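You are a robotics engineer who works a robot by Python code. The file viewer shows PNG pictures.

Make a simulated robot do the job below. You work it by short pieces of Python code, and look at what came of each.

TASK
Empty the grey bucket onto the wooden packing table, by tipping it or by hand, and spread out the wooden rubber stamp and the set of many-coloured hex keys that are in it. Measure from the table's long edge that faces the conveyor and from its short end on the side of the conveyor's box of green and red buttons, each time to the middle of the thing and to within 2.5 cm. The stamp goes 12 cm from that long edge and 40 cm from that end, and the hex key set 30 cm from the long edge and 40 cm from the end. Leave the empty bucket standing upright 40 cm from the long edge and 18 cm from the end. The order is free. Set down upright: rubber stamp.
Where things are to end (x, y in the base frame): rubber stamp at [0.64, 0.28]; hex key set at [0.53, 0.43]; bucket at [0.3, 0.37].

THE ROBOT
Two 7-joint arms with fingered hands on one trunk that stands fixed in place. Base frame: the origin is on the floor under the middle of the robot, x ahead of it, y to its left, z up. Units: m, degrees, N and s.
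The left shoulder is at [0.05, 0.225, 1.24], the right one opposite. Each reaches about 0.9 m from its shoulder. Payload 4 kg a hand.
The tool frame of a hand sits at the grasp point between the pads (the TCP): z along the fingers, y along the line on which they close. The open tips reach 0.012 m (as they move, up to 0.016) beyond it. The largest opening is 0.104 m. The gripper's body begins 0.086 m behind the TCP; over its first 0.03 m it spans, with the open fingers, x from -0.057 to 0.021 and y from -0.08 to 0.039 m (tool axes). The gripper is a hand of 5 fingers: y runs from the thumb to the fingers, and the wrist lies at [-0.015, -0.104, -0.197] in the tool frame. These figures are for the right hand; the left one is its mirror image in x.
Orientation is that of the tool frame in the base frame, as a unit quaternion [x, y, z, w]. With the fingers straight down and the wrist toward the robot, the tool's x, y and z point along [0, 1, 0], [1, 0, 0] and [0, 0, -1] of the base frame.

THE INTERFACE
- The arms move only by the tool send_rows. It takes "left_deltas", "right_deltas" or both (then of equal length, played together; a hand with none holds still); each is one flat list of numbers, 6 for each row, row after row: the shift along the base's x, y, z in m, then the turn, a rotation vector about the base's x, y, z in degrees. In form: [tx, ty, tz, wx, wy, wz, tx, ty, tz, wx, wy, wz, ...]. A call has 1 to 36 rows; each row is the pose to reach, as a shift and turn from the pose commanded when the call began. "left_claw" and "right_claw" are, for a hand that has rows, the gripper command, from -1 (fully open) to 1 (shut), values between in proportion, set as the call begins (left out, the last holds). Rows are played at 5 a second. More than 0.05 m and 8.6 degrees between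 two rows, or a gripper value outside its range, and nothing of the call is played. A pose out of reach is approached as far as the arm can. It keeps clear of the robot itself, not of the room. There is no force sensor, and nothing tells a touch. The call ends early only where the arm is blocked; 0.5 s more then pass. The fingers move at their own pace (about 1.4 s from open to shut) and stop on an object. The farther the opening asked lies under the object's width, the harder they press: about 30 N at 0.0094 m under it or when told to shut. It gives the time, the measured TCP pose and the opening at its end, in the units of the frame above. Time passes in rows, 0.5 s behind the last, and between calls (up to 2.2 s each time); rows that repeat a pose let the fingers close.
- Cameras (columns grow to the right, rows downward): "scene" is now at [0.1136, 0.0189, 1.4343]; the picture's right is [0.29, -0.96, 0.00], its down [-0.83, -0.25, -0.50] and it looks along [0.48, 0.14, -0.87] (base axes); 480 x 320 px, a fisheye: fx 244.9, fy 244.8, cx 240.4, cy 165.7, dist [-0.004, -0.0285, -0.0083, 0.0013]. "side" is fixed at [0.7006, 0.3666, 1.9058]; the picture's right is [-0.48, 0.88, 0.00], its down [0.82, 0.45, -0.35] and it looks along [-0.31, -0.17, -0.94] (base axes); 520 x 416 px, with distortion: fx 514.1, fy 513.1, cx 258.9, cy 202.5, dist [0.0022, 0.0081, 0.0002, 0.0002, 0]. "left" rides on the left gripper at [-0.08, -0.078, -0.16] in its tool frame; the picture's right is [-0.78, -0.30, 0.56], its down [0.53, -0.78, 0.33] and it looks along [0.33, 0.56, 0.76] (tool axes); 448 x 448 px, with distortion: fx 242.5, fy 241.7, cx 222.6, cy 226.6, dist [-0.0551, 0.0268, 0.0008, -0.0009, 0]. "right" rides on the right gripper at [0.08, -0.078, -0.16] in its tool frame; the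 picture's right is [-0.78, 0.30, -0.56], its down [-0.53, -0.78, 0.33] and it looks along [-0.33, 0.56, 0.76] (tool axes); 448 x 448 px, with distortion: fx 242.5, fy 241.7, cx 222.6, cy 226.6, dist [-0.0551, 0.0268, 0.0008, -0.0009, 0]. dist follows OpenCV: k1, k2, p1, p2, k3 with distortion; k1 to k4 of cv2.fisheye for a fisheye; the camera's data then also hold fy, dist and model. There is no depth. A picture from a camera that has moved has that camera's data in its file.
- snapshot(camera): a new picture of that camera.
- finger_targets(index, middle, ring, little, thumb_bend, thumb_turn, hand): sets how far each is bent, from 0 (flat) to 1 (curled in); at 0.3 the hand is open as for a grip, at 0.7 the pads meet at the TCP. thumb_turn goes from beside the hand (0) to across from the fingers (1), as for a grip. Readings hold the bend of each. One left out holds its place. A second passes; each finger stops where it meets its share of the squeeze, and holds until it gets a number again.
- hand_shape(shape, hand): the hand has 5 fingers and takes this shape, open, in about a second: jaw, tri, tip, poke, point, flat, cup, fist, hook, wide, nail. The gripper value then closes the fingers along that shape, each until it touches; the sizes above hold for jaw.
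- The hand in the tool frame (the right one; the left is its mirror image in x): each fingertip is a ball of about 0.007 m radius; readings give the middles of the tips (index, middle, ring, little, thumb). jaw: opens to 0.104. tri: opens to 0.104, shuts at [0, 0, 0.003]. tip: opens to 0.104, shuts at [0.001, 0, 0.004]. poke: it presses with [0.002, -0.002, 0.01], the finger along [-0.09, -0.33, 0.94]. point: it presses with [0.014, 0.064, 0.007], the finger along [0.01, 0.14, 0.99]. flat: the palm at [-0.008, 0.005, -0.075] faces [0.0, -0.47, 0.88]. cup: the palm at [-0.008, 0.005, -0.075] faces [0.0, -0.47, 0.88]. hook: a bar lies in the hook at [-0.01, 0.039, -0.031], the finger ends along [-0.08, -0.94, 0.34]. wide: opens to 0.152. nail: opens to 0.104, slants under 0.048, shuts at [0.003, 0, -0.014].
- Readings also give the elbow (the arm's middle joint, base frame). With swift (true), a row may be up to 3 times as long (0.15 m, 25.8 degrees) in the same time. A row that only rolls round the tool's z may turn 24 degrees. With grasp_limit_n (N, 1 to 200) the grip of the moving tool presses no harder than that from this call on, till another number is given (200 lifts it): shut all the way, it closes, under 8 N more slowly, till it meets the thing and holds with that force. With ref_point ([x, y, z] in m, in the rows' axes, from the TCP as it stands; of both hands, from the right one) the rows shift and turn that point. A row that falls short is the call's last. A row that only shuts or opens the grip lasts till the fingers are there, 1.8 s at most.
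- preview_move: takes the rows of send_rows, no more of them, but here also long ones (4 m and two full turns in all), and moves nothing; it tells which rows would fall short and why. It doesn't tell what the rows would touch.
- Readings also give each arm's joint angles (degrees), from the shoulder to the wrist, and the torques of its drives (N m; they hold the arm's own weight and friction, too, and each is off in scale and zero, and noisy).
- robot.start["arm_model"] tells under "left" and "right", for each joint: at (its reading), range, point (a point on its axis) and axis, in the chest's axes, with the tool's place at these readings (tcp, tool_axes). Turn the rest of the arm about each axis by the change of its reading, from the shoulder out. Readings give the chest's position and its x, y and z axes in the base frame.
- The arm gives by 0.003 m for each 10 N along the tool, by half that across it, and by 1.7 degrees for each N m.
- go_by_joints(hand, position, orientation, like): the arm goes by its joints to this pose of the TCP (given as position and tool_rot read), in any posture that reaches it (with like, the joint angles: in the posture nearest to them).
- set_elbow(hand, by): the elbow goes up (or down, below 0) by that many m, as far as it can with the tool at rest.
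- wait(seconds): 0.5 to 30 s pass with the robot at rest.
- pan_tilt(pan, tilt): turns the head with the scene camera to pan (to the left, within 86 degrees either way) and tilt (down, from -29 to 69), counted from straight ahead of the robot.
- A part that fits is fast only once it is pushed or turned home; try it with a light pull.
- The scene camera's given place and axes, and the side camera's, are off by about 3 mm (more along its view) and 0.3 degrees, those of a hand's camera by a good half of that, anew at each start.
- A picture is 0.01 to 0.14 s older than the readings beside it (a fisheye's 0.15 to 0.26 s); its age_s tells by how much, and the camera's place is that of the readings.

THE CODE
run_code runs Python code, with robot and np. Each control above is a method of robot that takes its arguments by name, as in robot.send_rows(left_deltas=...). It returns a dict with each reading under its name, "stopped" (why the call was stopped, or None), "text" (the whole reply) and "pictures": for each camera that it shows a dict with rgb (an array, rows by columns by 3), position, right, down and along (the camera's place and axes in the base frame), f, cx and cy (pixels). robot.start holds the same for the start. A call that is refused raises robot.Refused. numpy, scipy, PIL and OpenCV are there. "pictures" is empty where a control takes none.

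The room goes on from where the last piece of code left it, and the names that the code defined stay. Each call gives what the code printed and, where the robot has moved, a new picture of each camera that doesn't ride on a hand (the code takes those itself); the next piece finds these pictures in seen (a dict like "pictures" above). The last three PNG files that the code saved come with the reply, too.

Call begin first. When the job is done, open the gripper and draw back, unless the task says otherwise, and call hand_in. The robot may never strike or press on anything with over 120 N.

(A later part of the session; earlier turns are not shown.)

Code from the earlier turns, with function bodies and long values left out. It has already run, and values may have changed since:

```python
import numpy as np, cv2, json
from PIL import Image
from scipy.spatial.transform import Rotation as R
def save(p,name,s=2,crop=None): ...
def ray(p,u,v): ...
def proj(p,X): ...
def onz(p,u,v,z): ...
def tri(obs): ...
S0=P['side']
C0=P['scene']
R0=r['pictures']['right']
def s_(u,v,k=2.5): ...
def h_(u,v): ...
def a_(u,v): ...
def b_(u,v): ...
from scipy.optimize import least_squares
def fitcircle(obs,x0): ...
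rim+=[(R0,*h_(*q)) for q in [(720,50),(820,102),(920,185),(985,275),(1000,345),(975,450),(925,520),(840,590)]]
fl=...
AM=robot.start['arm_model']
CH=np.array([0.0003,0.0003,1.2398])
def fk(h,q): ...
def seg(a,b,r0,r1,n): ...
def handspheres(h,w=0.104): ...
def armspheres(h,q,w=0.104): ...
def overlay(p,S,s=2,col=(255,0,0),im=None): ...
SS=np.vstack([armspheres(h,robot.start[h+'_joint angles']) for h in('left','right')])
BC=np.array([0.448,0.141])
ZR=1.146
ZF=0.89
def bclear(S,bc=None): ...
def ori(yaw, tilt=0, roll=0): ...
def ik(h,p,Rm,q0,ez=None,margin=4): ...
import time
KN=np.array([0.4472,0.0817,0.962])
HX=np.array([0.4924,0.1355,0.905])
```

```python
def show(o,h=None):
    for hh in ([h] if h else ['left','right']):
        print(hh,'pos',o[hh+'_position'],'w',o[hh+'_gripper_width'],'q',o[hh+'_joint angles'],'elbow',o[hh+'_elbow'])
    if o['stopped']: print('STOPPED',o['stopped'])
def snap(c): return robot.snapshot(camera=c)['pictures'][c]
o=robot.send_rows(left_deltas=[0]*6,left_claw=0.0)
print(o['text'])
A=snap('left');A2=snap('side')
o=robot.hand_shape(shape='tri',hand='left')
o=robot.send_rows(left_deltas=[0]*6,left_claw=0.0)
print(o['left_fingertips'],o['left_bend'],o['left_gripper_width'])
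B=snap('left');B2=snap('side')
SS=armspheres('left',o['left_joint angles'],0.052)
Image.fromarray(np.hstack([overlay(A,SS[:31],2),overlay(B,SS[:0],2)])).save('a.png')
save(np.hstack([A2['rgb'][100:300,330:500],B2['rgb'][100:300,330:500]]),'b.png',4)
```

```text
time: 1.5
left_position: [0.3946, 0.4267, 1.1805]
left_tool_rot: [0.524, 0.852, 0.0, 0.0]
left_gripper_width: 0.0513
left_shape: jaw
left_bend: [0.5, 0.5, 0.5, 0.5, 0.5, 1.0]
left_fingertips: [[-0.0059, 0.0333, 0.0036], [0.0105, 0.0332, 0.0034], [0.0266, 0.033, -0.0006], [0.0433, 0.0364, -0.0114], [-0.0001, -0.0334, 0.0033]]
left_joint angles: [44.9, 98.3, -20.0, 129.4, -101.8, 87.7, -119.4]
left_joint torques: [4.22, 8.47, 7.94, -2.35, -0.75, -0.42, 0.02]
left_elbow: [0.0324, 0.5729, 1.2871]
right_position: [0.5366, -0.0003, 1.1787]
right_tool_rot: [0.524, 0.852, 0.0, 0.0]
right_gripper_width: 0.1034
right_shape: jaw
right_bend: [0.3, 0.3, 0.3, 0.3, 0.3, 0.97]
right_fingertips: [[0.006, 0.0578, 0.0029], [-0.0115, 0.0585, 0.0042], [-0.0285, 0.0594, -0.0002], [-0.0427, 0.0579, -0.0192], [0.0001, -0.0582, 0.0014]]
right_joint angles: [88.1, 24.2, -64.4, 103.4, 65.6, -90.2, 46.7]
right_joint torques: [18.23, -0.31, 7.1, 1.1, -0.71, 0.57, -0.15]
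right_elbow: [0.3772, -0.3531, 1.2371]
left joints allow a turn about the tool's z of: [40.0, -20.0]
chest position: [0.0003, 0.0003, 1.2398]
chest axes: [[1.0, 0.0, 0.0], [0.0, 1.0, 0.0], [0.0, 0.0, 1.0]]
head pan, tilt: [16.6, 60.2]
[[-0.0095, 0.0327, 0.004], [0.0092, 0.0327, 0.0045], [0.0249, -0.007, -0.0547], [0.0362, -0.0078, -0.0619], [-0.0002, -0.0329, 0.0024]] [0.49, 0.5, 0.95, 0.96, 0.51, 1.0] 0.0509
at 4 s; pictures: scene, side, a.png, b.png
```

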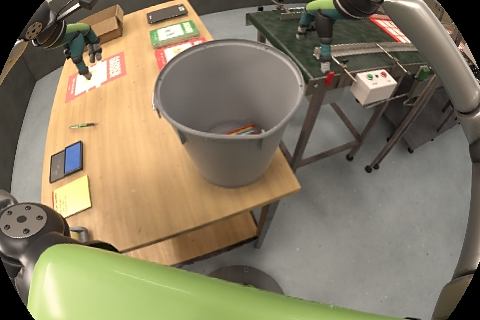

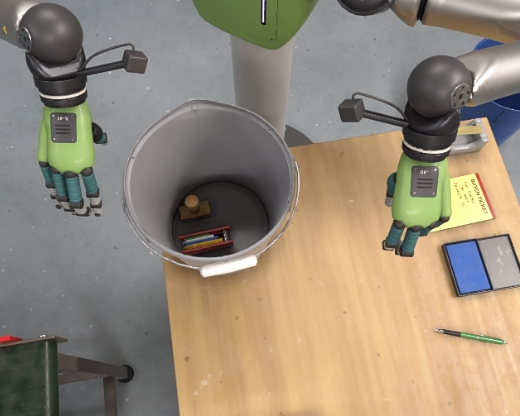

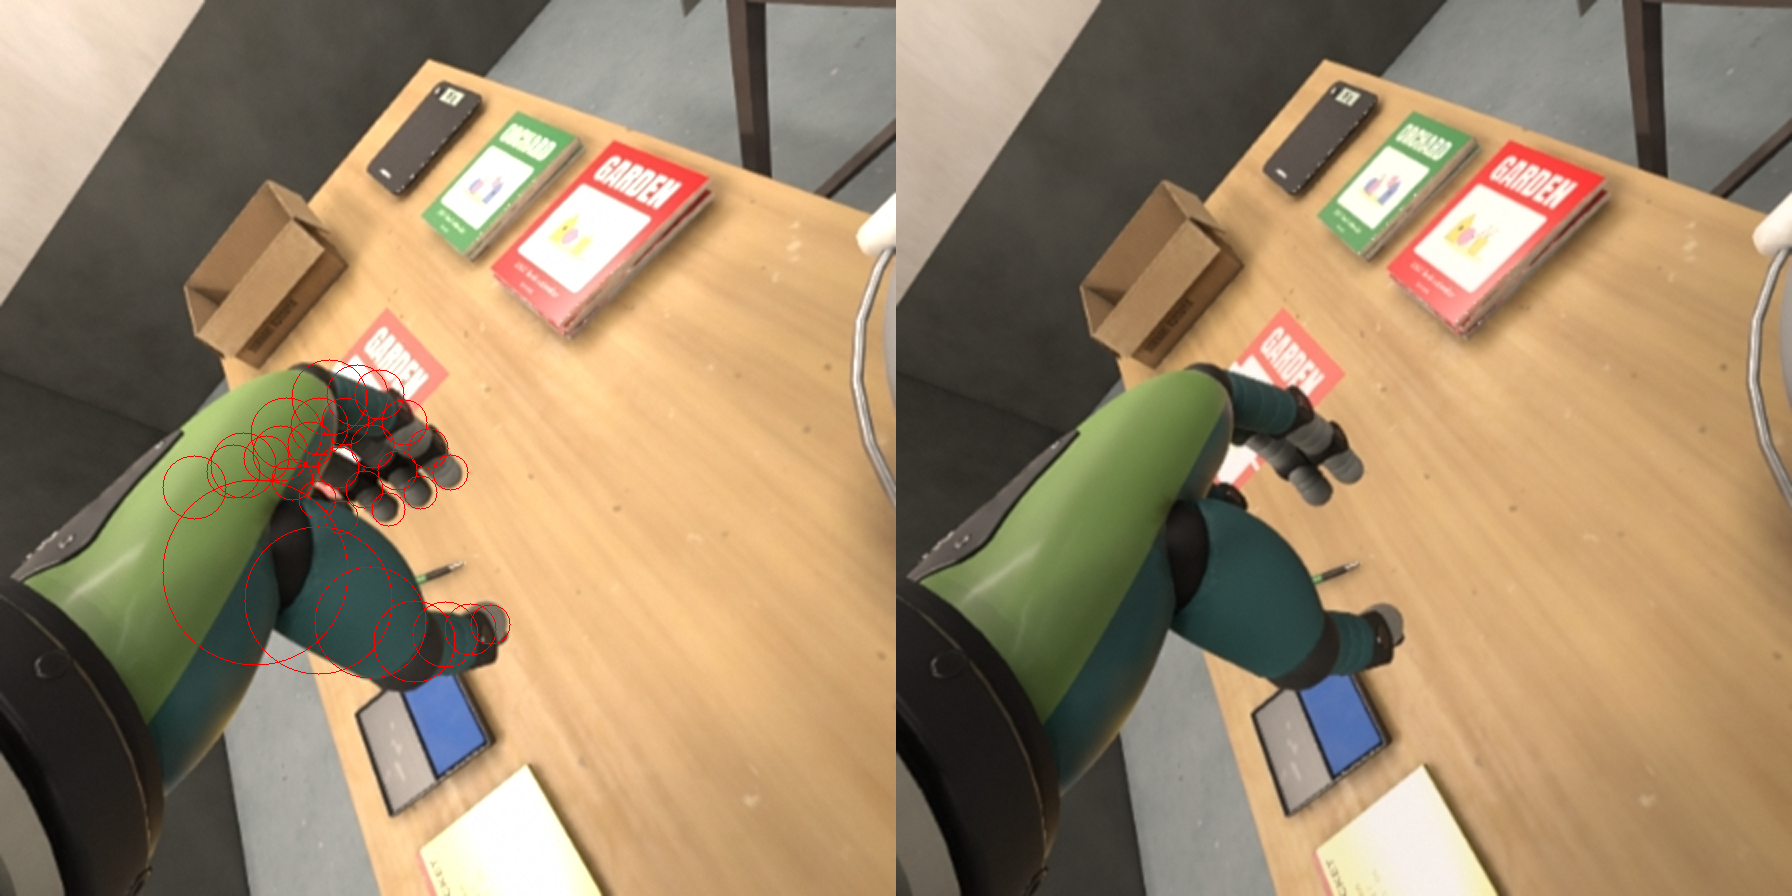

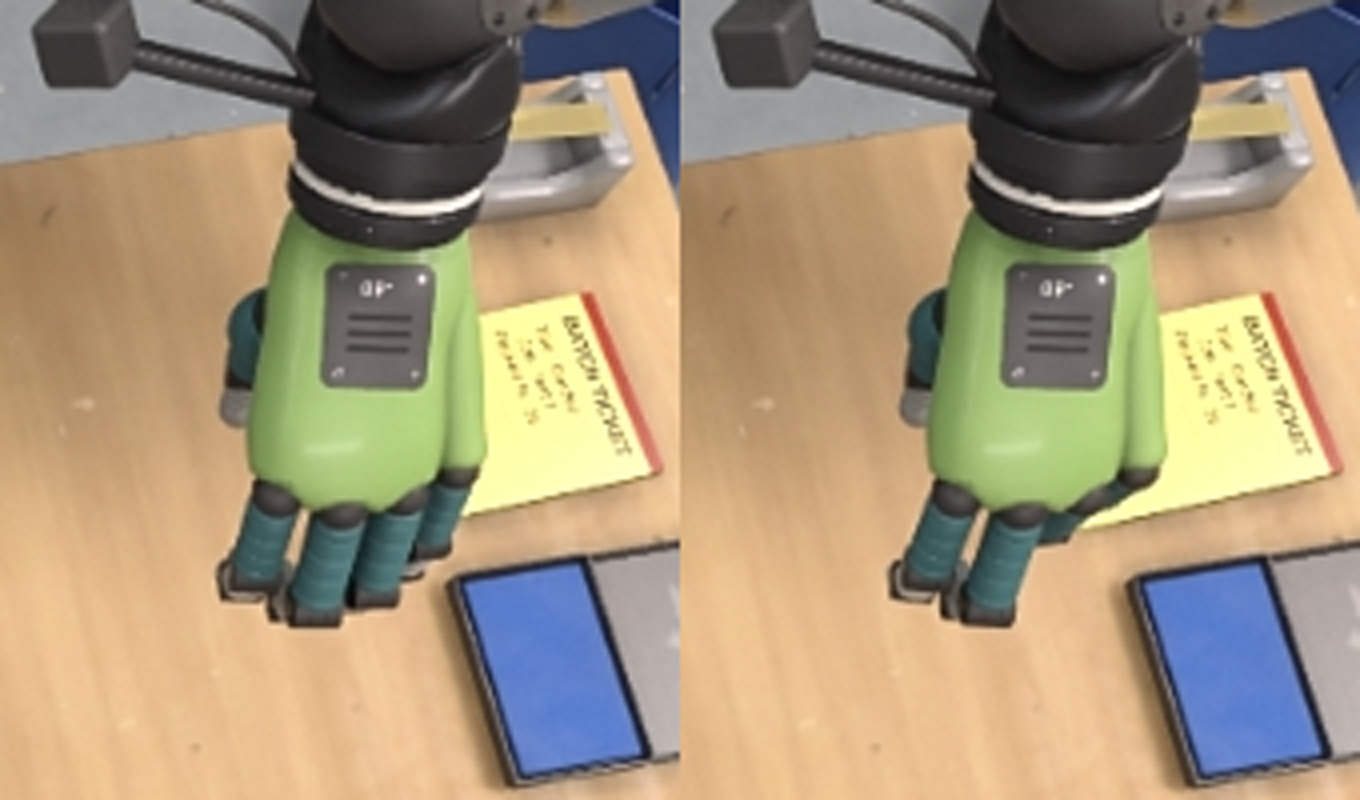

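```python
pL=np.array(o['left_position']);RL=R.from_quat(o['left_tool_rot']).as_matrix()
def totool(X): return RL.T@(X-pL)
def sb(u,v): return 330+(u-680+.5)/4-.5,100+(v+.5)/4-.5
for n,a,b in [('iPIP',(1297,405),(925,570)),('iMCP',(1212,392),(958,492))]:
    X,e=tri([(B,(a[0]-896)/2,a[1]/2),(B2,*sb(*b))]);print(n,totool(X),e)
def onx(p,u,v,x):
    o_,d=ray(p,u,v);o_=totool(o_);d=RL.T@d;return o_+d*(x-o_[0])/d[0]
for n,a,x in [('iPIPback',(1305,387),-0.012),('iMCPback',(1215,364),-0.012),('iDIP',(1330,440),-0.01),('thumbIP',(1385,655),0),('thumbMCP',(1310,690),-0.002)]:
    print(n,onx(B,(a[0]-896)/2,a[1]/2,x))
def handspheres(h,w=0.104,tri_=True):
    S=[];k=(0.104-w)/0.104
    for j,(xb,xt,dz,dy) in enumerate([(0.012,0.009,0,0),(-0.008,-0.009,0,0.004),(-0.028,-0.028,-0.003,0),(-0.046,-0.043,-0.018,-0.008)]):
        mcp=(xb,0.024+dy,-0.077+dz*.4);pip=((xb+xt)/2,0.052+dy-0.02*k,-0.04+0.008*k+dz*.6);tip=(xt,w/2+0.007,0.003+dz)
        if tri_ and j>1: pip=(xt+0.003,0.008+dy,-0.035+dz*.6);tip=(xt+.004,-0.007,-0.057)
        S+=seg(mcp,pip,0.012,0.01,3)+seg(pip,tip,0.01,0.008,4)[1:]
    S+=seg((0.003,-0.03,-0.09),(0.002,-0.055+0.02*k,-0.045),0.021,0.013,4)+seg((0.002,-0.055+0.02*k,-0.045),(0,-w/2-0.007,0.002),0.013,0.009,4)[1:]
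    for x in (0.003,-0.017,-0.038): S+=seg((x,0.012,-0.085),(x*0.6-0.006,-0.04,-0.12),0.019,0.022,4)
    W=np.array([-0.015,-0.104,-0.197]);ax=np.array([0,0.6,0.8])
    S+=seg(W,W+ax*0.075,0.044,0.036,4)
    cam=np.array([0.08,-0.078,-0.16])-0.014*np.array([-0.33,0.56,0.76])
    S+=[list(cam)+[0.021]]+seg(cam,W+ax*0.04,0.01,0.01,5)
    S=np.array(S)
    if h=='left': S[:,0]*=-1
    return S
q0={'left':np.array(robot.start['left_joint angles']),'right':np.array(robot.start['right_joint angles'])}
def best_arm(h,p,Rm,w,seeds):
    out=[]
    for s in seeds:
        for ez in (1.3,1.38,1.46):
            q,e=ik(h,p,Rm,np.array(s,float),ez)
            if e<0.2: out.append((bclear(armspheres(h,q,w)[-14:]).min(),q,fk(h,q)[2][3]))
    out.sort(key=lambda x:-x[0]);return out
seeds={'left':[q0['left'],[100,70,-60,100,-60,40,-60],[100,70,-60,100,60,-40,60]],'right':[q0['right'],[100,70,-60,100,-60,40,-60],[100,70,-60,100,60,-40,60]]}
for h in('left','right'):
  S=handspheres(h,0.05)
  for nm,p,y,t,r_ in [('st',KN,15,25,-20),('st',KN,-15,10,-20),('st',KN,45,30,-10),('hx',HX+0.012*np.array([-.665,.747,0]),41.7,8,-7),('hx',HX+0.012*np.array([-.665,.747,0]),41.7,8,3),('hx',HX+0.012*np.array([-.665,.747,0]),-138.3,20,2),('hx',HX+0.012*np.array([-.665,.747,0]),-138.3,20,10)]:
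    Rm=ori(y,t,r_);T=S.copy();T[:,:3]=S[:,:3]@Rm.T+p;c=bclear(T)
    b=best_arm(h,p,Rm,0.05,seeds[h])
    print(h,nm,y,t,r_,'hand',round(c.min(),3),c.argmin(),'arm',(round(b[0][0],3),np.round(b[0][1]),b[0][2]) if b else None)
```

```text
iPIP [-0.0149  0.0418 -0.0391] [0.0002, 0.0002]
iMCP [-0.0122  0.0266 -0.0804] [0.0007, 0.0007]
iPIPback [-0.012   0.0654 -0.0206]
iMCPback [-0.012   0.0408 -0.077 ]
iDIP [-0.01    0.0412 -0.0112]
thumbIP [ 0.     -0.0447 -0.0083]
thumbMCP [-0.002  -0.0546 -0.0564]
left st 15 25 -20 hand 0.023 30 arm (np.float64(0.041), array([ 122.,   29., -143.,  121., -104.,   33.,  -61.]), array([0.3228, 0.3837, 1.3933]))
left st -15 10 -20 hand 0.014 5 arm (np.float64(0.015), array([ 120.,   34., -143.,  123., -124.,   24.,  -80.]), array([0.3136, 0.4136, 1.3745]))
left st 45 30 -10 hand 0.013 47 arm (np.float64(0.056), array([ 119.,   27., -135.,  118.,   88.,  -50.,  136.]), array([0.3366, 0.3714, 1.38  ]))
left hx 41.7 8 -7 hand 0.01 2 arm (np.float64(0.027), array([ 113.,   21., -143.,  117.,   61.,  -59.,  149.]), array([0.36  , 0.3408, 1.3568]))
left hx 41.7 8 3 hand -0.021 47 arm (np.float64(0.034), array([ 114.,   15., -143.,  112.,   74.,  -61.,  138.]), array([0.3675, 0.3072, 1.3646]))
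left hx -138.3 20 2 hand 0.013 47 arm (np.float64(0.018), array([ 112.,   23., -143.,   97.,  135.,  -45., -100.]), array([0.3594, 0.3497, 1.3488]))
left hx -138.3 20 10 hand -0.01 47 arm (np.float64(0.01), array([ 113.,   27., -143.,  102.,  132.,  -39., -104.]), array([0.3479, 0.3759, 1.3478]))
right st 15 25 -20 hand 0.014 47 arm (np.float64(0.056), array([ 122.,  -19., -136.,   88.,  114.,  -54.,   63.]), array([ 0.3333, -0.0975,  1.4031]))
right st -15 10 -20 hand 0.008 47 arm (np.float64(0.036), array([ 118.,  -19., -130.,   89.,  102.,  -71.,  103.]), array([ 0.3442, -0.0963,  1.3814]))
right st 45 30 -10 hand 0.014 30 arm (np.float64(0.051), array([ 126.,  -19., -142.,   90.,  -48.,   38., -156.]), array([ 0.323 , -0.099 ,  1.4209]))
right hx 41.7 8 -7 hand 0.007 8 arm (np.float64(0.004), array([ 116.,  -19., -142.,   90.,   78.,  -25.,   78.]), array([ 0.351 , -0.099 ,  1.3691]))
right hx 41.7 8 3 hand 0.003 18 arm (np.float64(-0.01), array([ 115.,  -15., -143.,   90.,  -95.,   16., -106.]), array([ 0.3612, -0.1225,  1.3657]))
right hx -138.3 20 2 hand -0.012 47 arm (np.float64(0.017), array([  96.,  -19., -124.,   59.,  -58.,   79.,   27.]), array([ 0.3751, -0.095 ,  1.2647]))
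right hx -138.3 20 10 hand 0.012 47 arm (np.float64(-0.0), array([  90.,  -19., -114.,   58.,  -75.,   89.,   37.]), array([ 0.3753, -0.0934,  1.2303]))
at 4 s; pictures: none, as the robot has not moved
```

```python
ST={'o':o}
def upd(o): ST['o']=o; return o
def pose(h):
    o=ST['o'];return np.array(o[h+'_position']),R.from_quat(o[h+'_tool_rot']).as_matrix()
def rows_to(h,wps,step=0.025,astep=5,hold=0):
    p0,R0_=pose(h);pp,RR=p0,R0_;rows=[]
    for p,Rm in wps:
        p=pp if p is None else np.array(p,float);Rm=RR if Rm is None else Rm
        rv=R.from_matrix(Rm@RR.T).as_rotvec()
        n=int(max(1,np.ceil(np.linalg.norm(p-pp)/step),np.ceil(np.degrees(np.linalg.norm(rv))/astep)))
        for i in range(1,n+1):
            s=i/n;Ri=R.from_rotvec(rv*s).as_matrix()@RR
            rows.append(list(pp+(p-pp)*s-p0)+list(np.degrees(R.from_matrix(Ri@R0_.T).as_rotvec())))
        pp,RR=p,Rm
    rows+=[rows[-1]]*hold
    return np.array(rows)
def mv(h,p=None,Rm=None,wps=None,step=0.025,astep=5,hold=1,claw=None,quiet=False,**kw):
    rows=rows_to(h,wps or [(p,Rm)],step,astep,hold);assert len(rows)<=36,len(rows)
    a={h+'_deltas':[float(x) for x in rows.ravel()]}
    if claw is not None:a[h+'_claw']=float(claw)
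    o=upd(robot.send_rows(**a,**kw))
    if not quiet or o['stopped']: show(o,h)
    return o
def pv(h,p=None,Rm=None,wps=None,step=0.025,astep=5):
    rows=rows_to(h,wps or [(p,Rm)],step,astep)
    o=robot.preview_move(**{h+'_deltas':[float(x) for x in rows.ravel()]});print(o['text']);return o
pv('right',[0.48,-0.25,1.22]);pv('left',[0.42,0.40,1.27])
mv('right',[0.48,-0.25,1.22]);mv('left',[0.42,0.40,1.27])
Rs=ori(15,25,-20)
for z in (1.25,1.2,1.15,1.1,1.05,1.0,0.98,0.962):
    S=handspheres('left',0.055)
    def f(xy):
        T=S.copy();T[:,:3]=S[:,:3]@Rs.T+[xy[0],xy[1],z];return bclear(T).min()
    g=[(f((x,y)),x,y) for x in np.arange(0.40,0.5,0.005) for y in np.arange(0.06,0.16,0.005)]
    b=best_arm('left',np.r_[KN[:2],z],Rs,0.055,seeds['left'][:2])
    print(z,round(f(KN[:2]),3),np.round(max(g),3),(round(b[0][0],3),np.round(b[0][1]),b[0][2]))
```

```text
every row is in reach
right fingertips at the last pose, as now bent (base frame): [[0.529, -0.218, 1.217], [0.537, -0.233, 1.216], [0.545, -0.248, 1.22], [0.55, -0.263, 1.239], [0.427, -0.276, 1.218]]
every row is in reach
left fingertips at the last pose, as now bent (base frame): [[0.453, 0.407, 1.266], [0.445, 0.423, 1.266], [0.402, 0.419, 1.325], [0.396, 0.429, 1.332], [0.39, 0.385, 1.267]]
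right pos [0.4793, -0.2495, 1.2207] w 0.1039 q [83.0, 62.1, -48.0, 115.8, 86.6, -90.3, 24.7] elbow [0.2294, -0.5275, 1.2324]
left pos [0.4185, 0.4001, 1.269] w 0.0515 q [88.3, 74.3, -42.4, 118.8, -105.0, 115.5, -122.3] elbow [0.1571, 0.561, 1.2553]
1.25 0.1 [0.131 0.43  0.135] (np.float64(0.274), array([-37., 141.,  63., 110., -59.,  68., -93.]), array([0.2276, 0.4327, 1.46  ]))
1.2 0.064 [0.095 0.435 0.13 ] (np.float64(0.233), array([-37., 142.,  56., 115., -62.,  60., -91.]), array([0.2309, 0.4298, 1.46  ]))
1.15 0.046 [0.072 0.44  0.12 ] (np.float64(0.188), array([ 142.,   37., -131.,  118.,  -67.,   52.,  -88.]), array([0.2401, 0.4214, 1.4599]))
1.1 0.039 [0.062 0.445 0.11 ] (np.float64(0.143), array([ 140.,   33., -137.,  121.,  -72.,   43.,  -84.]), array([0.2549, 0.4059, 1.4599]))
1.05 0.033 [0.055 0.445 0.11 ] (np.float64(0.101), array([ 137.,   29., -143.,  122.,  -80.,   34.,  -78.]), array([0.2759, 0.3853, 1.4552]))
1.0 0.026 [0.045 0.445 0.105] (np.float64(0.065), array([ 129.,   29., -143.,  122.,  -94.,   33.,  -68.]), array([0.3039, 0.3851, 1.4217]))
0.98 0.024 [0.041 0.45  0.105] (np.float64(0.052), array([ 125.,   29., -143.,  121.,  -99.,   33.,  -64.]), array([0.3142, 0.3845, 1.407 ]))
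0.962 0.021 [0.037 0.45  0.1  ] (np.float64(0.041), array([ 122.,   29., -143.,  121., -104.,   33.,  -61.]), array([0.3228, 0.3837, 1.3933]))
at 8 s; pictures: scene, side
```

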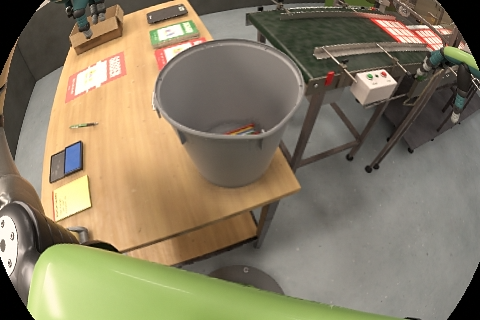

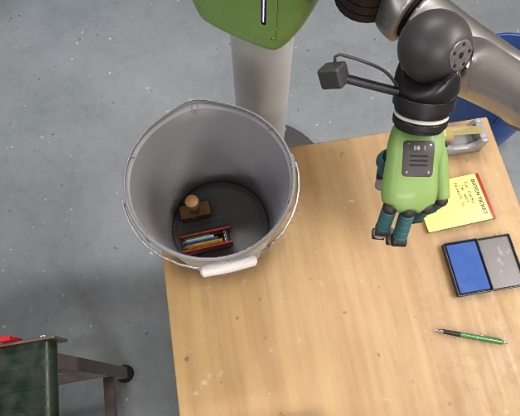

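```python
o=upd(robot.set_elbow(hand='left',by=0.2));show(o,'left')
pv('left',[0.445,0.115,1.23],Rs)
```

```text
left pos [0.4198, 0.4, 1.2708] w 0.0515 q [168.8, 75.0, -133.8, 118.8, -92.9, 95.0, -119.0] elbow [0.0844, 0.5598, 1.3394]
every row is in reach
left fingertips at the last pose, as now bent (base frame): [[0.476, 0.114, 1.215], [0.469, 0.129, 1.209], [0.446, 0.159, 1.271], [0.442, 0.171, 1.273], [0.414, 0.106, 1.241]]
at 11 s; pictures: scene, side
```

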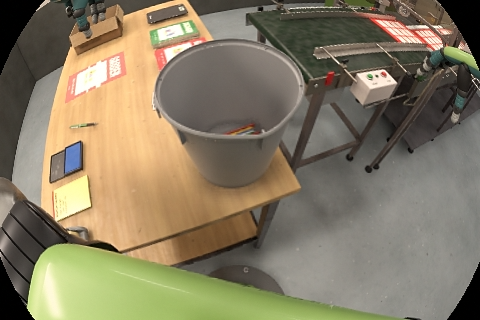

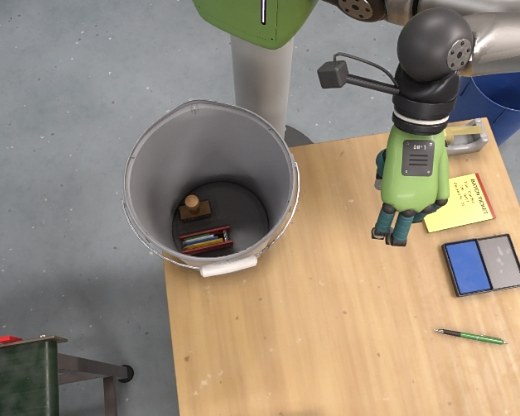

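```python
mv('left',[0.445,0.115,1.23],Rs)
A=snap('left');save(A,'a.png',2)
```

```text
left pos [0.4449, 0.1145, 1.2282] w 0.0515 q [135.4, 47.1, -110.4, 113.1, -66.6, 73.4, -92.2] elbow [0.2308, 0.4686, 1.4128]
at 14 s; pictures: scene, side, a.png
```

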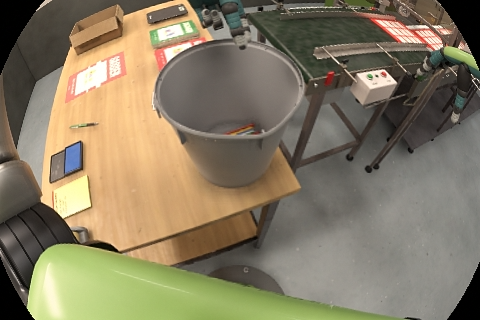

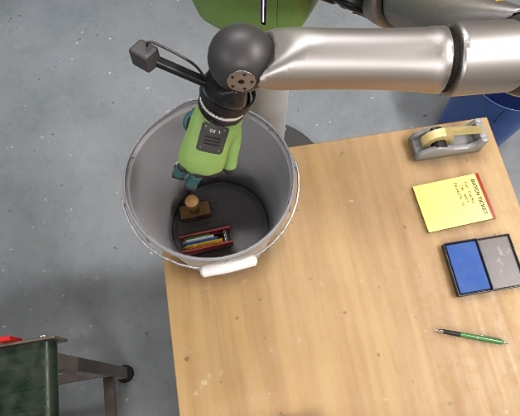

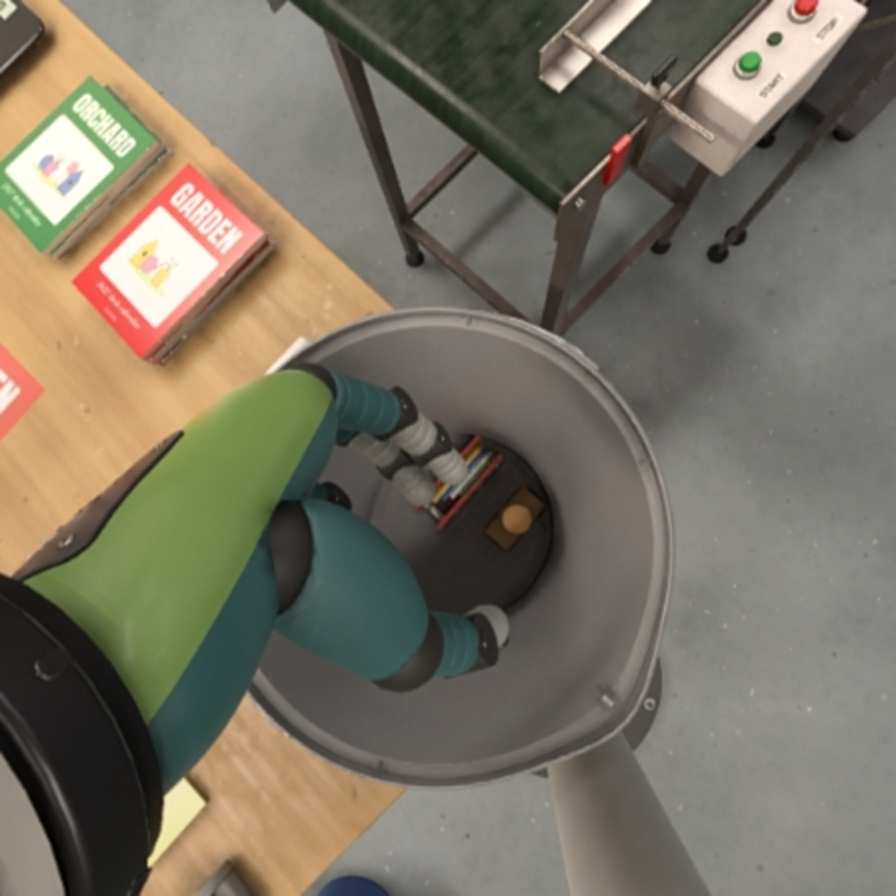

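```python
def clr(h='left'):
    o=ST['o'];c=bclear(armspheres(h,o[h+'_joint angles'],o[h+'_gripper_width']));print('clear hand %.3f (%d) arm %.3f'%(c[:-14].min(),c[:-14].argmin(),c[-14:].min()));return c.min()
V1=A
o=upd(robot.set_elbow(hand='left',by=0.06));show(o,'left')
mv('left',[0.445,0.11,1.15],Rs);clr()
mv('left',[0.445,0.108,1.09],Rs);clr()
V2=snap('left');save(V2,'a.png',2)
```

```text
left pos [0.4447, 0.1146, 1.2281] w 0.0515 q [150.9, 40.5, -130.6, 113.1, -55.5, 61.4, -99.4] elbow [0.1957, 0.4397, 1.4759]
left pos [0.4455, 0.1117, 1.1508] w 0.0515 q [137.5, 44.8, -125.4, 119.5, -71.4, 58.0, -89.4] elbow [0.232, 0.4624, 1.4206]
clear hand 0.070 (2) arm 0.181
left pos [0.4446, 0.1071, 1.09] w 0.0515 q [129.3, 44.8, -125.7, 122.4, -82.5, 54.2, -82.9] elbow [0.2572, 0.4597, 1.3972]
clear hand 0.060 (30) arm 0.126
at 17 s; pictures: scene, side, a.png
```

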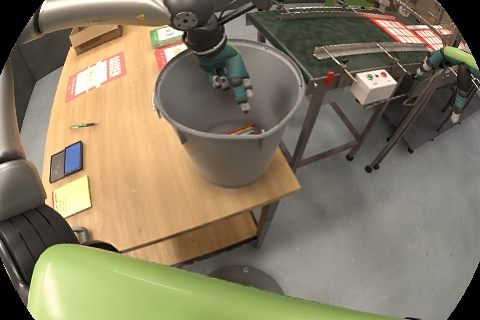

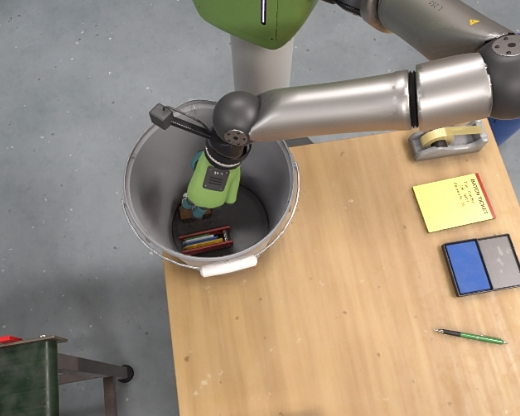

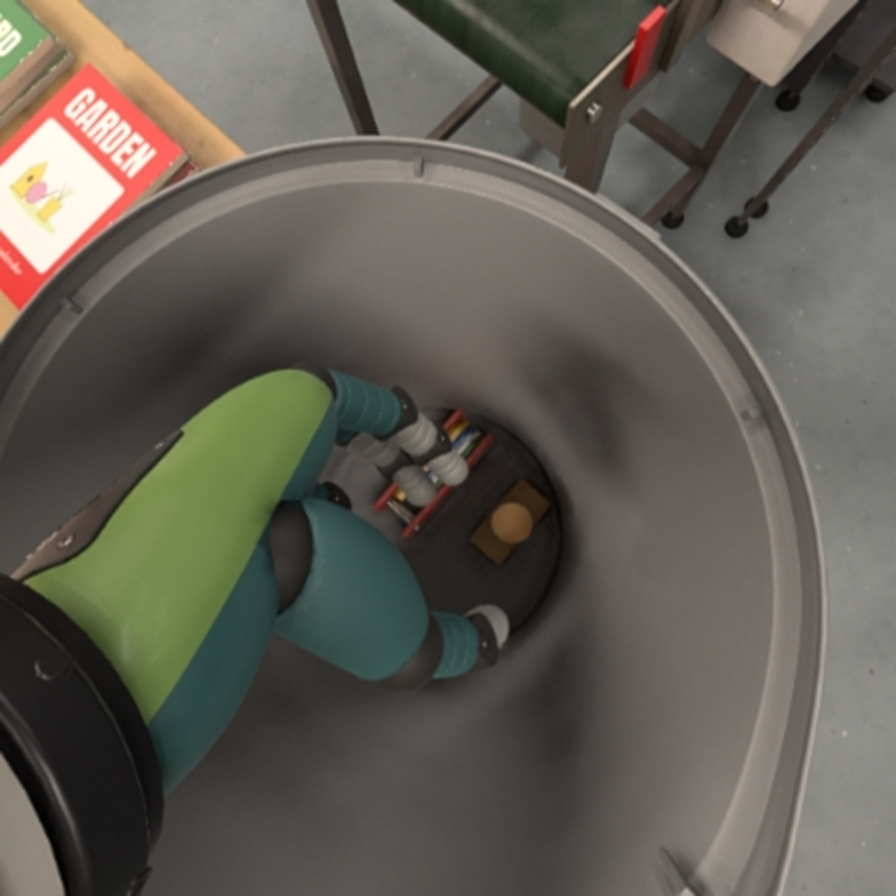

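```python
o=upd(robot.set_elbow(hand='left',by=0.05));show(o,'left')
mv('left',[0.447,0.095,1.015],Rs,step=0.015);clr()
V3=snap('left');save(V3,'a.png',2);save(V3,'b.png',6,(180,190,320,330))
for V in (V1,V2,V3): print(proj(V,[0.4472,0.0817,0.964])*2+.5)
```

```text
left pos [0.4448, 0.1072, 1.0905] w 0.0515 q [139.0, 38.3, -138.2, 122.4, -75.7, 44.2, -85.5] elbow [0.2467, 0.4311, 1.4436]
left pos [0.4477, 0.0944, 1.0151] w 0.0515 q [117.5, 42.5, -125.7, 122.2, -96.5, 50.2, -75.2] elbow [0.2955, 0.4507, 1.3521]
clear hand 0.042 (30) arm 0.064
[[517.9489 517.837 ]]
[[512.3004 521.1833]]
[[491.5264 534.4578]]
at 19 s; pictures: scene, side, a.png, b.png
```

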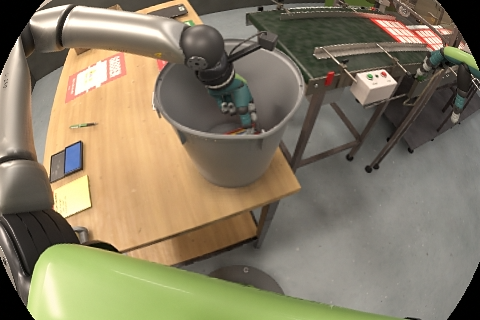

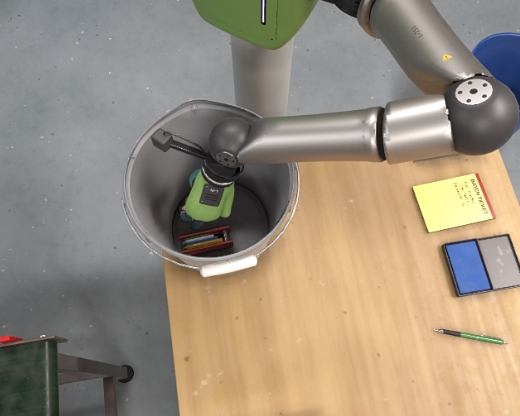

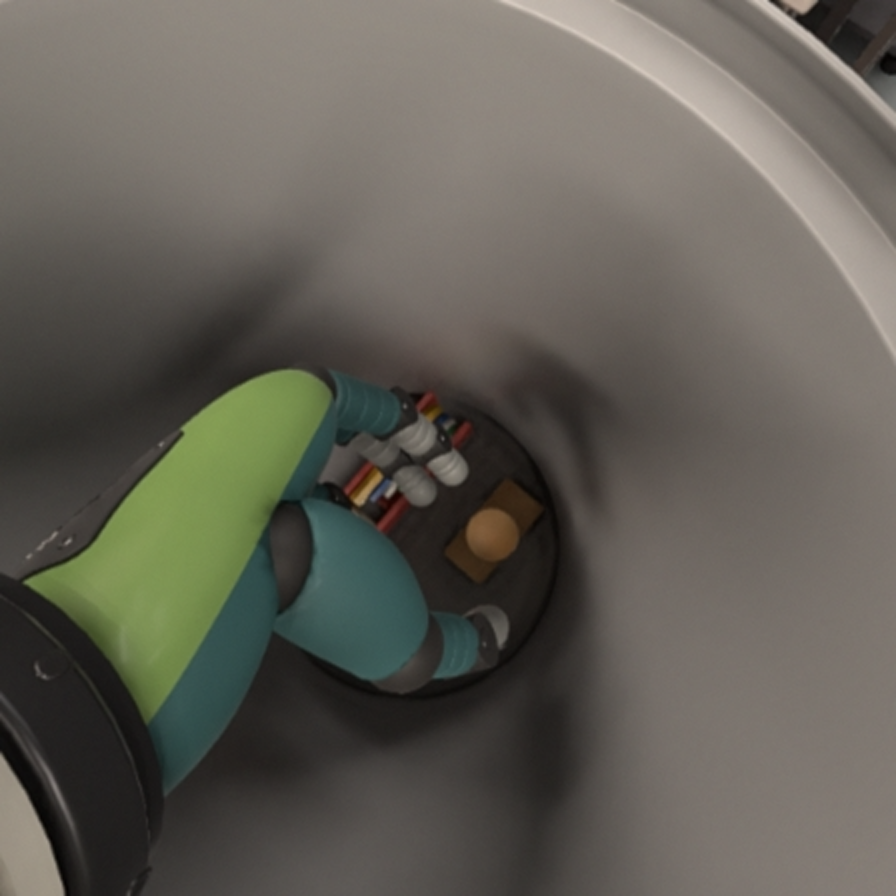

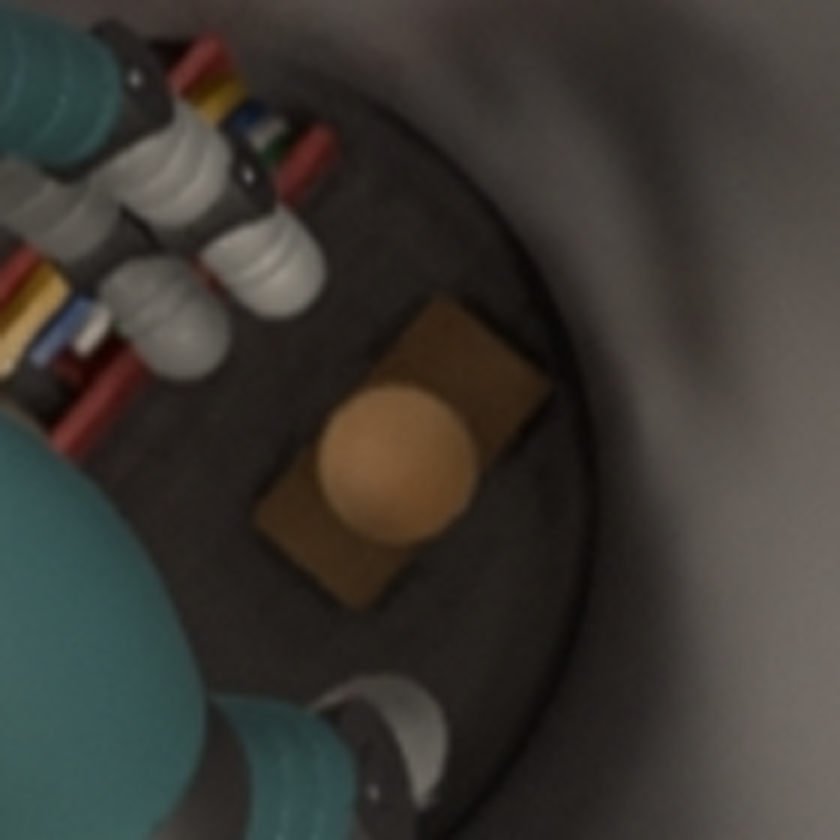

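```python
X,e=tri([(S0,*a_(256,250)),(R0,*b_(326,811)),(V3,180+397.5/6-.5,190+464.5/6-.5),(V2,511/2-.25,523/2-.25)]);print(X,e)
KN=onz(V3,180+397.5/6-.5,190+464.5/6-.5,X[2]);print(KN)
o=upd(robot.set_elbow(hand='left',by=0.08));show(o,'left')
mv('left',KN-0.025*Rs[:,2],Rs,step=0.01);clr()
o=upd(robot.set_elbow(hand='left',by=0.05));show(o,'left')
mv('left',KN+0.001*Rs[:,2],Rs,step=0.008);clr()
V4=snap('left');save(V4,'a.png',2);save(V4,'b.png',6,(160,190,300,330))
```

```text
[0.4469 0.0819 0.9637] [0.003, 0.0024, 0.0005, 0.0011]
[0.4472 0.0814 0.9637]
left pos [0.4474, 0.0943, 1.0149] w 0.0515 q [131.1, 31.8, -143.5, 122.3, -89.7, 34.1, -73.8] elbow [0.2886, 0.3989, 1.427]
left pos [0.4543, 0.0935, 0.9854] w 0.0515 q [122.5, 34.6, -138.7, 120.8, -99.2, 37.6, -69.1] elbow [0.3078, 0.4108, 1.387]
clear hand 0.033 (2) arm 0.049
left pos [0.4543, 0.0938, 0.9852] w 0.0515 q [128.1, 28.3, -146.7, 120.8, -96.8, 29.3, -66.9] elbow [0.3082, 0.3799, 1.4192]
left pos [0.4462, 0.0799, 0.963] w 0.0515 q [120.9, 30.1, -140.7, 120.5, -102.5, 35.0, -63.2] elbow [0.3231, 0.3914, 1.3875]
clear hand 0.020 (30) arm 0.042
at 23 s; pictures: scene, side, a.png, b.png
```

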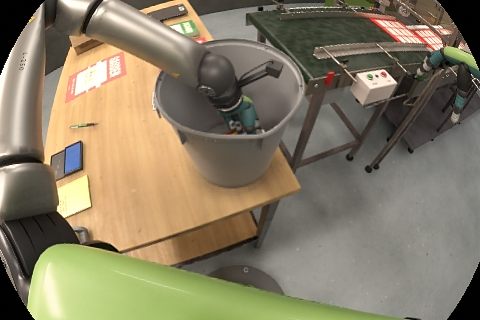

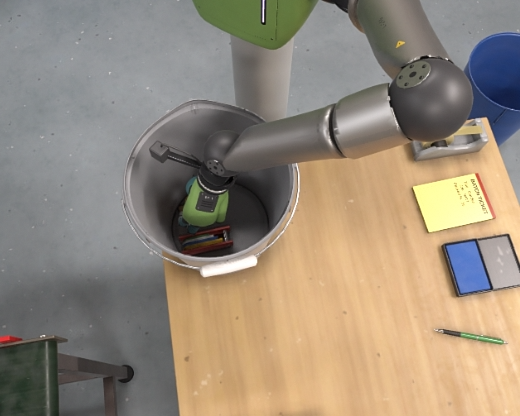

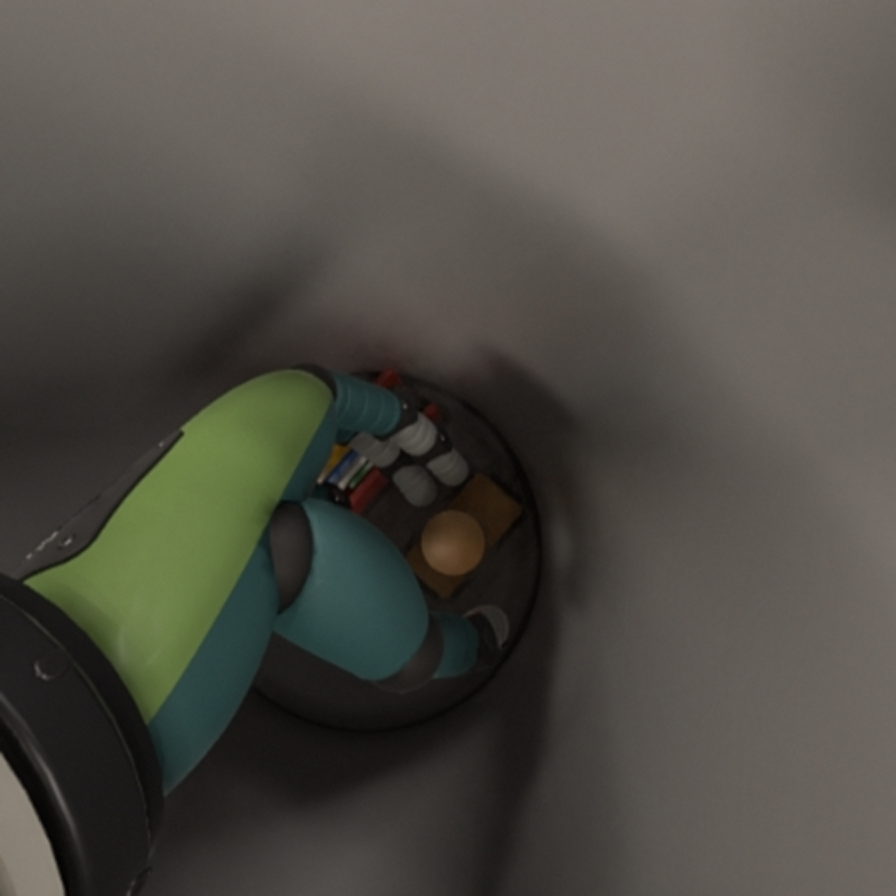

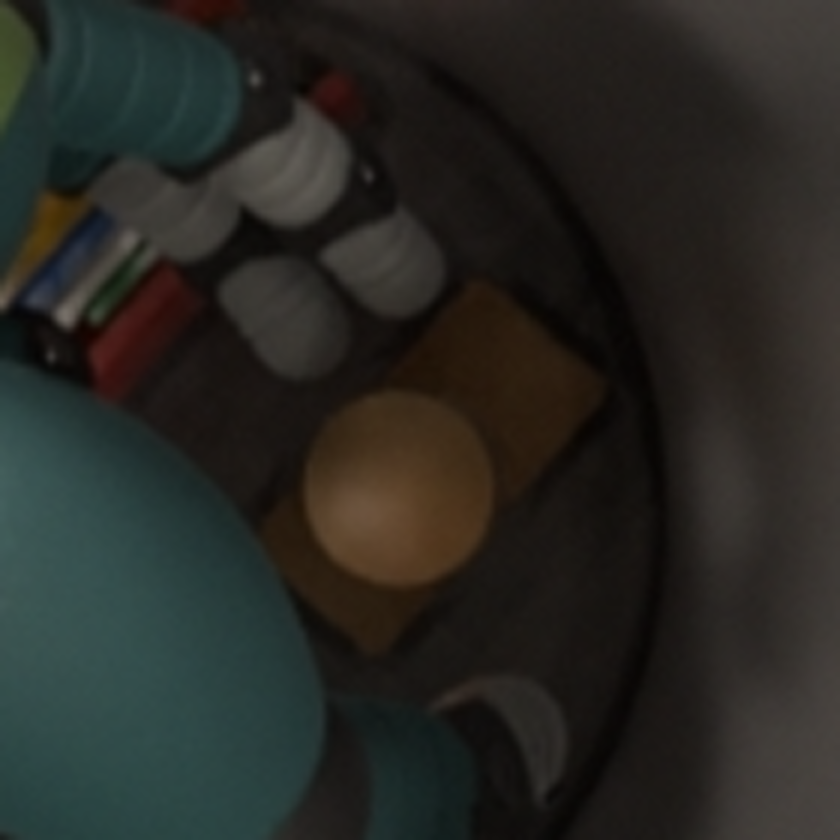

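```python
def circ(V,c0,rad):
    g=V['rgb'].astype(float);ch=cv2.GaussianBlur(g[...,0],(0,0),0.5);pts=[]
    from scipy.ndimage import map_coordinates as mc
    for a in np.radians(np.arange(0,360,10)):
        rr=np.arange(rad*0.75,rad*1.25,0.1);v=mc(ch,[c0[1]+rr*np.sin(a),c0[0]+rr*np.cos(a)],order=3)
        d=-np.gradient(v);i=d.argmax()
        if d[i]>0.5: pts.append((c0[0]+rr[i]*np.cos(a),c0[1]+rr[i]*np.sin(a)))
    ds=np.array([ray(V,*p)[1] for p in pts]);n=np.linalg.lstsq(ds,np.ones(len(ds)),rcond=None)[0]
    return n/np.linalg.norm(n),np.sqrt(1-1/(n@n)),len(pts)
for V,c,rad in [(V1,(258.2,258.8),7.5),(V2,(255.3,261.2),10.3),(V3,(245.8,266.9),13.4),(V4,(226.1,271),16.2)]:
    n,s,k=circ(V,c,rad);d=np.linalg.norm(V['position']-KN);print(V['position'],round(s,4),k,round(d,4),'R',round(s*d,4),V['position']+n*d)
pL,RL=pose('left');print(totool(KN))
```

```text
[0.4553 0.0967 1.4228] 0.0288 36 0.4595 R 0.0132 [0.4464 0.0832 0.9636]
[0.454  0.0886 1.2845] 0.0406 36 0.321 R 0.013 [0.4464 0.0823 0.9637]
[0.4578 0.0756 1.2091] 0.0526 36 0.2457 R 0.0129 [0.4473 0.0815 0.9637]
[0.4591 0.0602 1.1581] 0.0645 36 0.1959 R 0.0126 [0.4484 0.0805 0.9635]
[ 0.0008  0.001  -0.0015]
at 23 s; pictures: none, as the robot has not moved
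```

```python
mv('left',KN+[0,0.005,0.04],Rs,step=0.012,quiet=True);clr()
mv('left',[0.425,0.115,1.03],Rs,step=0.012,quiet=True);clr();W1=snap('left')
mv('left',[0.465,0.12,1.03],Rs,step=0.012,quiet=True);clr();W2=snap('left')
mv('left',[0.448,0.085,1.02],Rs,step=0.012,quiet=True);clr();W3=snap('left')
save(np.hstack([W['rgb'][190:330,180:320] for W in (W1,W2,W3)]),'a.png',4)
```

```text
clear hand 0.033 (30) arm 0.061
clear hand 0.043 (30) arm 0.065
clear hand 0.036 (39) arm 0.071
clear hand 0.034 (30) arm 0.070
at 29 s; pictures: scene, side, a.png
```

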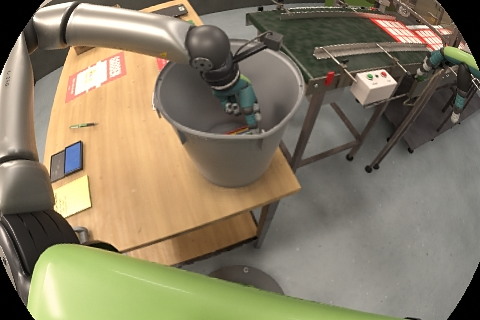

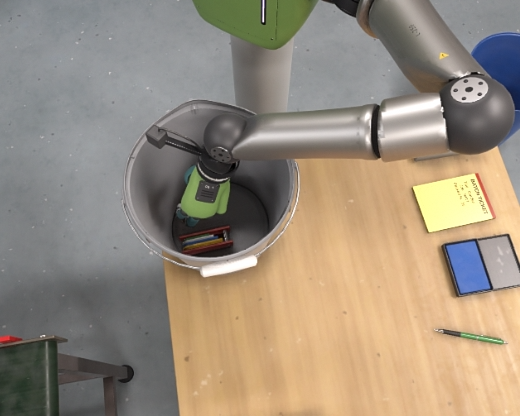

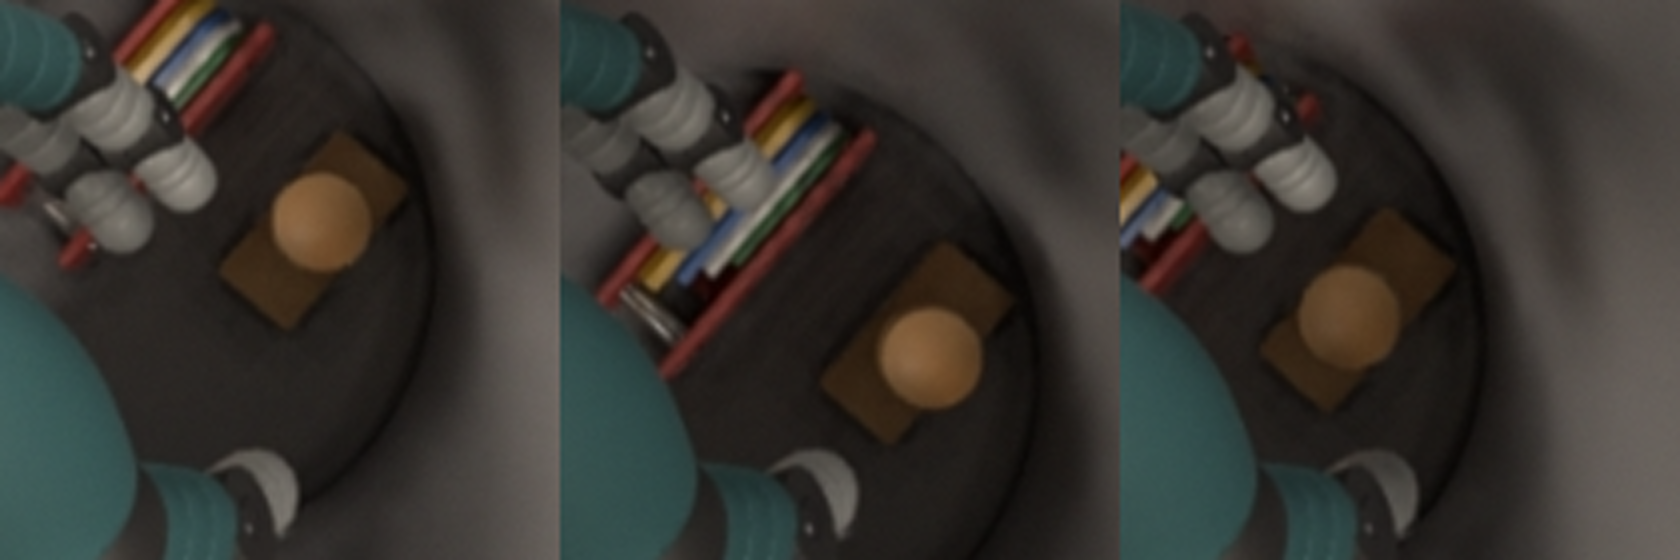

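```python
def w_(u,v): return 180+((u%560)+.5)/4-.5,190+(v+.5)/4-.5
def trid(od):
    A=np.zeros((3,3));b=np.zeros(3)
    for o_,d in od: M=np.eye(3)-np.outer(d,d);A+=M;b+=M@o_
    X=np.linalg.solve(A,b);return X,[round(float(np.linalg.norm(np.cross(X-o_,d))),4) for o_,d in od]
od=[]
for V,c,rad in [(W1,w_(321,222),12.4),(W2,w_(931,358),12.8),(W3,w_(1349,317),12.9),(V3,(245.8,266.9),13.4),(V4,(226.1,271),16.2)]:
    n,s,k=circ(V,c,rad);od.append((V['position'],n))
print(trid(od));print(trid(od[:2]));print(trid(od[:3]))
for a in [[(219,271),(820,382),(1260,350)],[(287,331),(890,447),(1329,413)],[(408,187),(1016,299),(1456,263)],[(339,130),(944,240),(1388,206)]]:
    print('base',tri([(W,*w_(*x)) for W,x in zip((W1,W2,W3),a)]))
print('hex',tri([(W1,*w_(270,27)),(W2,*w_(871,133)),(W3,*w_(1312,98))]))
print('hex',tri([(W1,*w_(64,264)),(W2,*w_(668,373))]))
```

```text
(array([0.4468, 0.0816, 0.9527]), [0.001, 0.0009, 0.0005, 0.0002, 0.0009])
(array([0.4461, 0.0811, 0.949 ]), [0.0007, 0.0007])
(array([0.4465, 0.0816, 0.953 ]), [0.0008, 0.0008, 0.0007])
base (array([0.4368, 0.1147, 0.8955]), [0.0008, 0.001, 0.0006])
base (array([0.4143, 0.0948, 0.8983]), [0.0008, 0.0008, 0.0008])
base (array([0.4566, 0.0484, 0.9003]), [0.0014, 0.0013, 0.0012])
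base (array([0.4783, 0.0678, 0.8975]), [0.001, 0.001, 0.0004])
hex (array([0.5154, 0.0868, 0.9068]), [0.001, 0.0011, 0.0009])
hex (array([0.4455, 0.166 , 0.8952]), [0.0017, 0.0017])
at 29 s; pictures: none, as the robot has not moved
```

```python
KN=np.array([0.4470,0.0815,0.952]);ZF=0.88
o=upd(robot.set_elbow(hand='left',by=0.08))
mv('left',KN-0.025*Rs[:,2],Rs,step=0.012);clr()
o=upd(robot.set_elbow(hand='left',by=0.05))
mv('left',KN+0.001*Rs[:,2],Rs,step=0.008);clr()
V5=snap('left')
o=mv('left',hold=3,claw=1,grasp_limit_n=7);print(o['left_fingertips'],o['left_bend'])
V6=snap('left');save(np.hstack([W['rgb'][190:330,160:300] for W in (V5,V6)]),'a.png',5)
```

```text
left pos [0.4539, 0.0937, 0.9748] w 0.0515 q [121.5, 33.3, -139.7, 119.9, -99.5, 36.7, -68.7] elbow [0.3138, 0.4091, 1.385]
clear hand 0.032 (2) arm 0.043
left pos [0.4486, 0.0831, 0.9507] w 0.0515 q [118.4, 31.3, -140.2, 120.3, -107.3, 35.4, -61.1] elbow [0.3243, 0.3955, 1.372]
clear hand 0.024 (30) arm 0.031
left pos [0.4487, 0.083, 0.9507] w 0.0239 q [118.4, 31.3, -140.3, 120.3, -107.4, 35.4, -61.0] elbow [0.3243, 0.3955, 1.372]
[[-0.0082, 0.019, 0.0038], [0.0091, 0.0169, 0.0041], [0.0236, -0.0067, -0.0606], [0.0352, -0.0073, -0.0669], [0.0005, -0.0211, 0.0029]] [0.62, 0.63, 0.99, 1.0, 0.59, 1.0]
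at 35 s; pictures: scene, side, a.png
```

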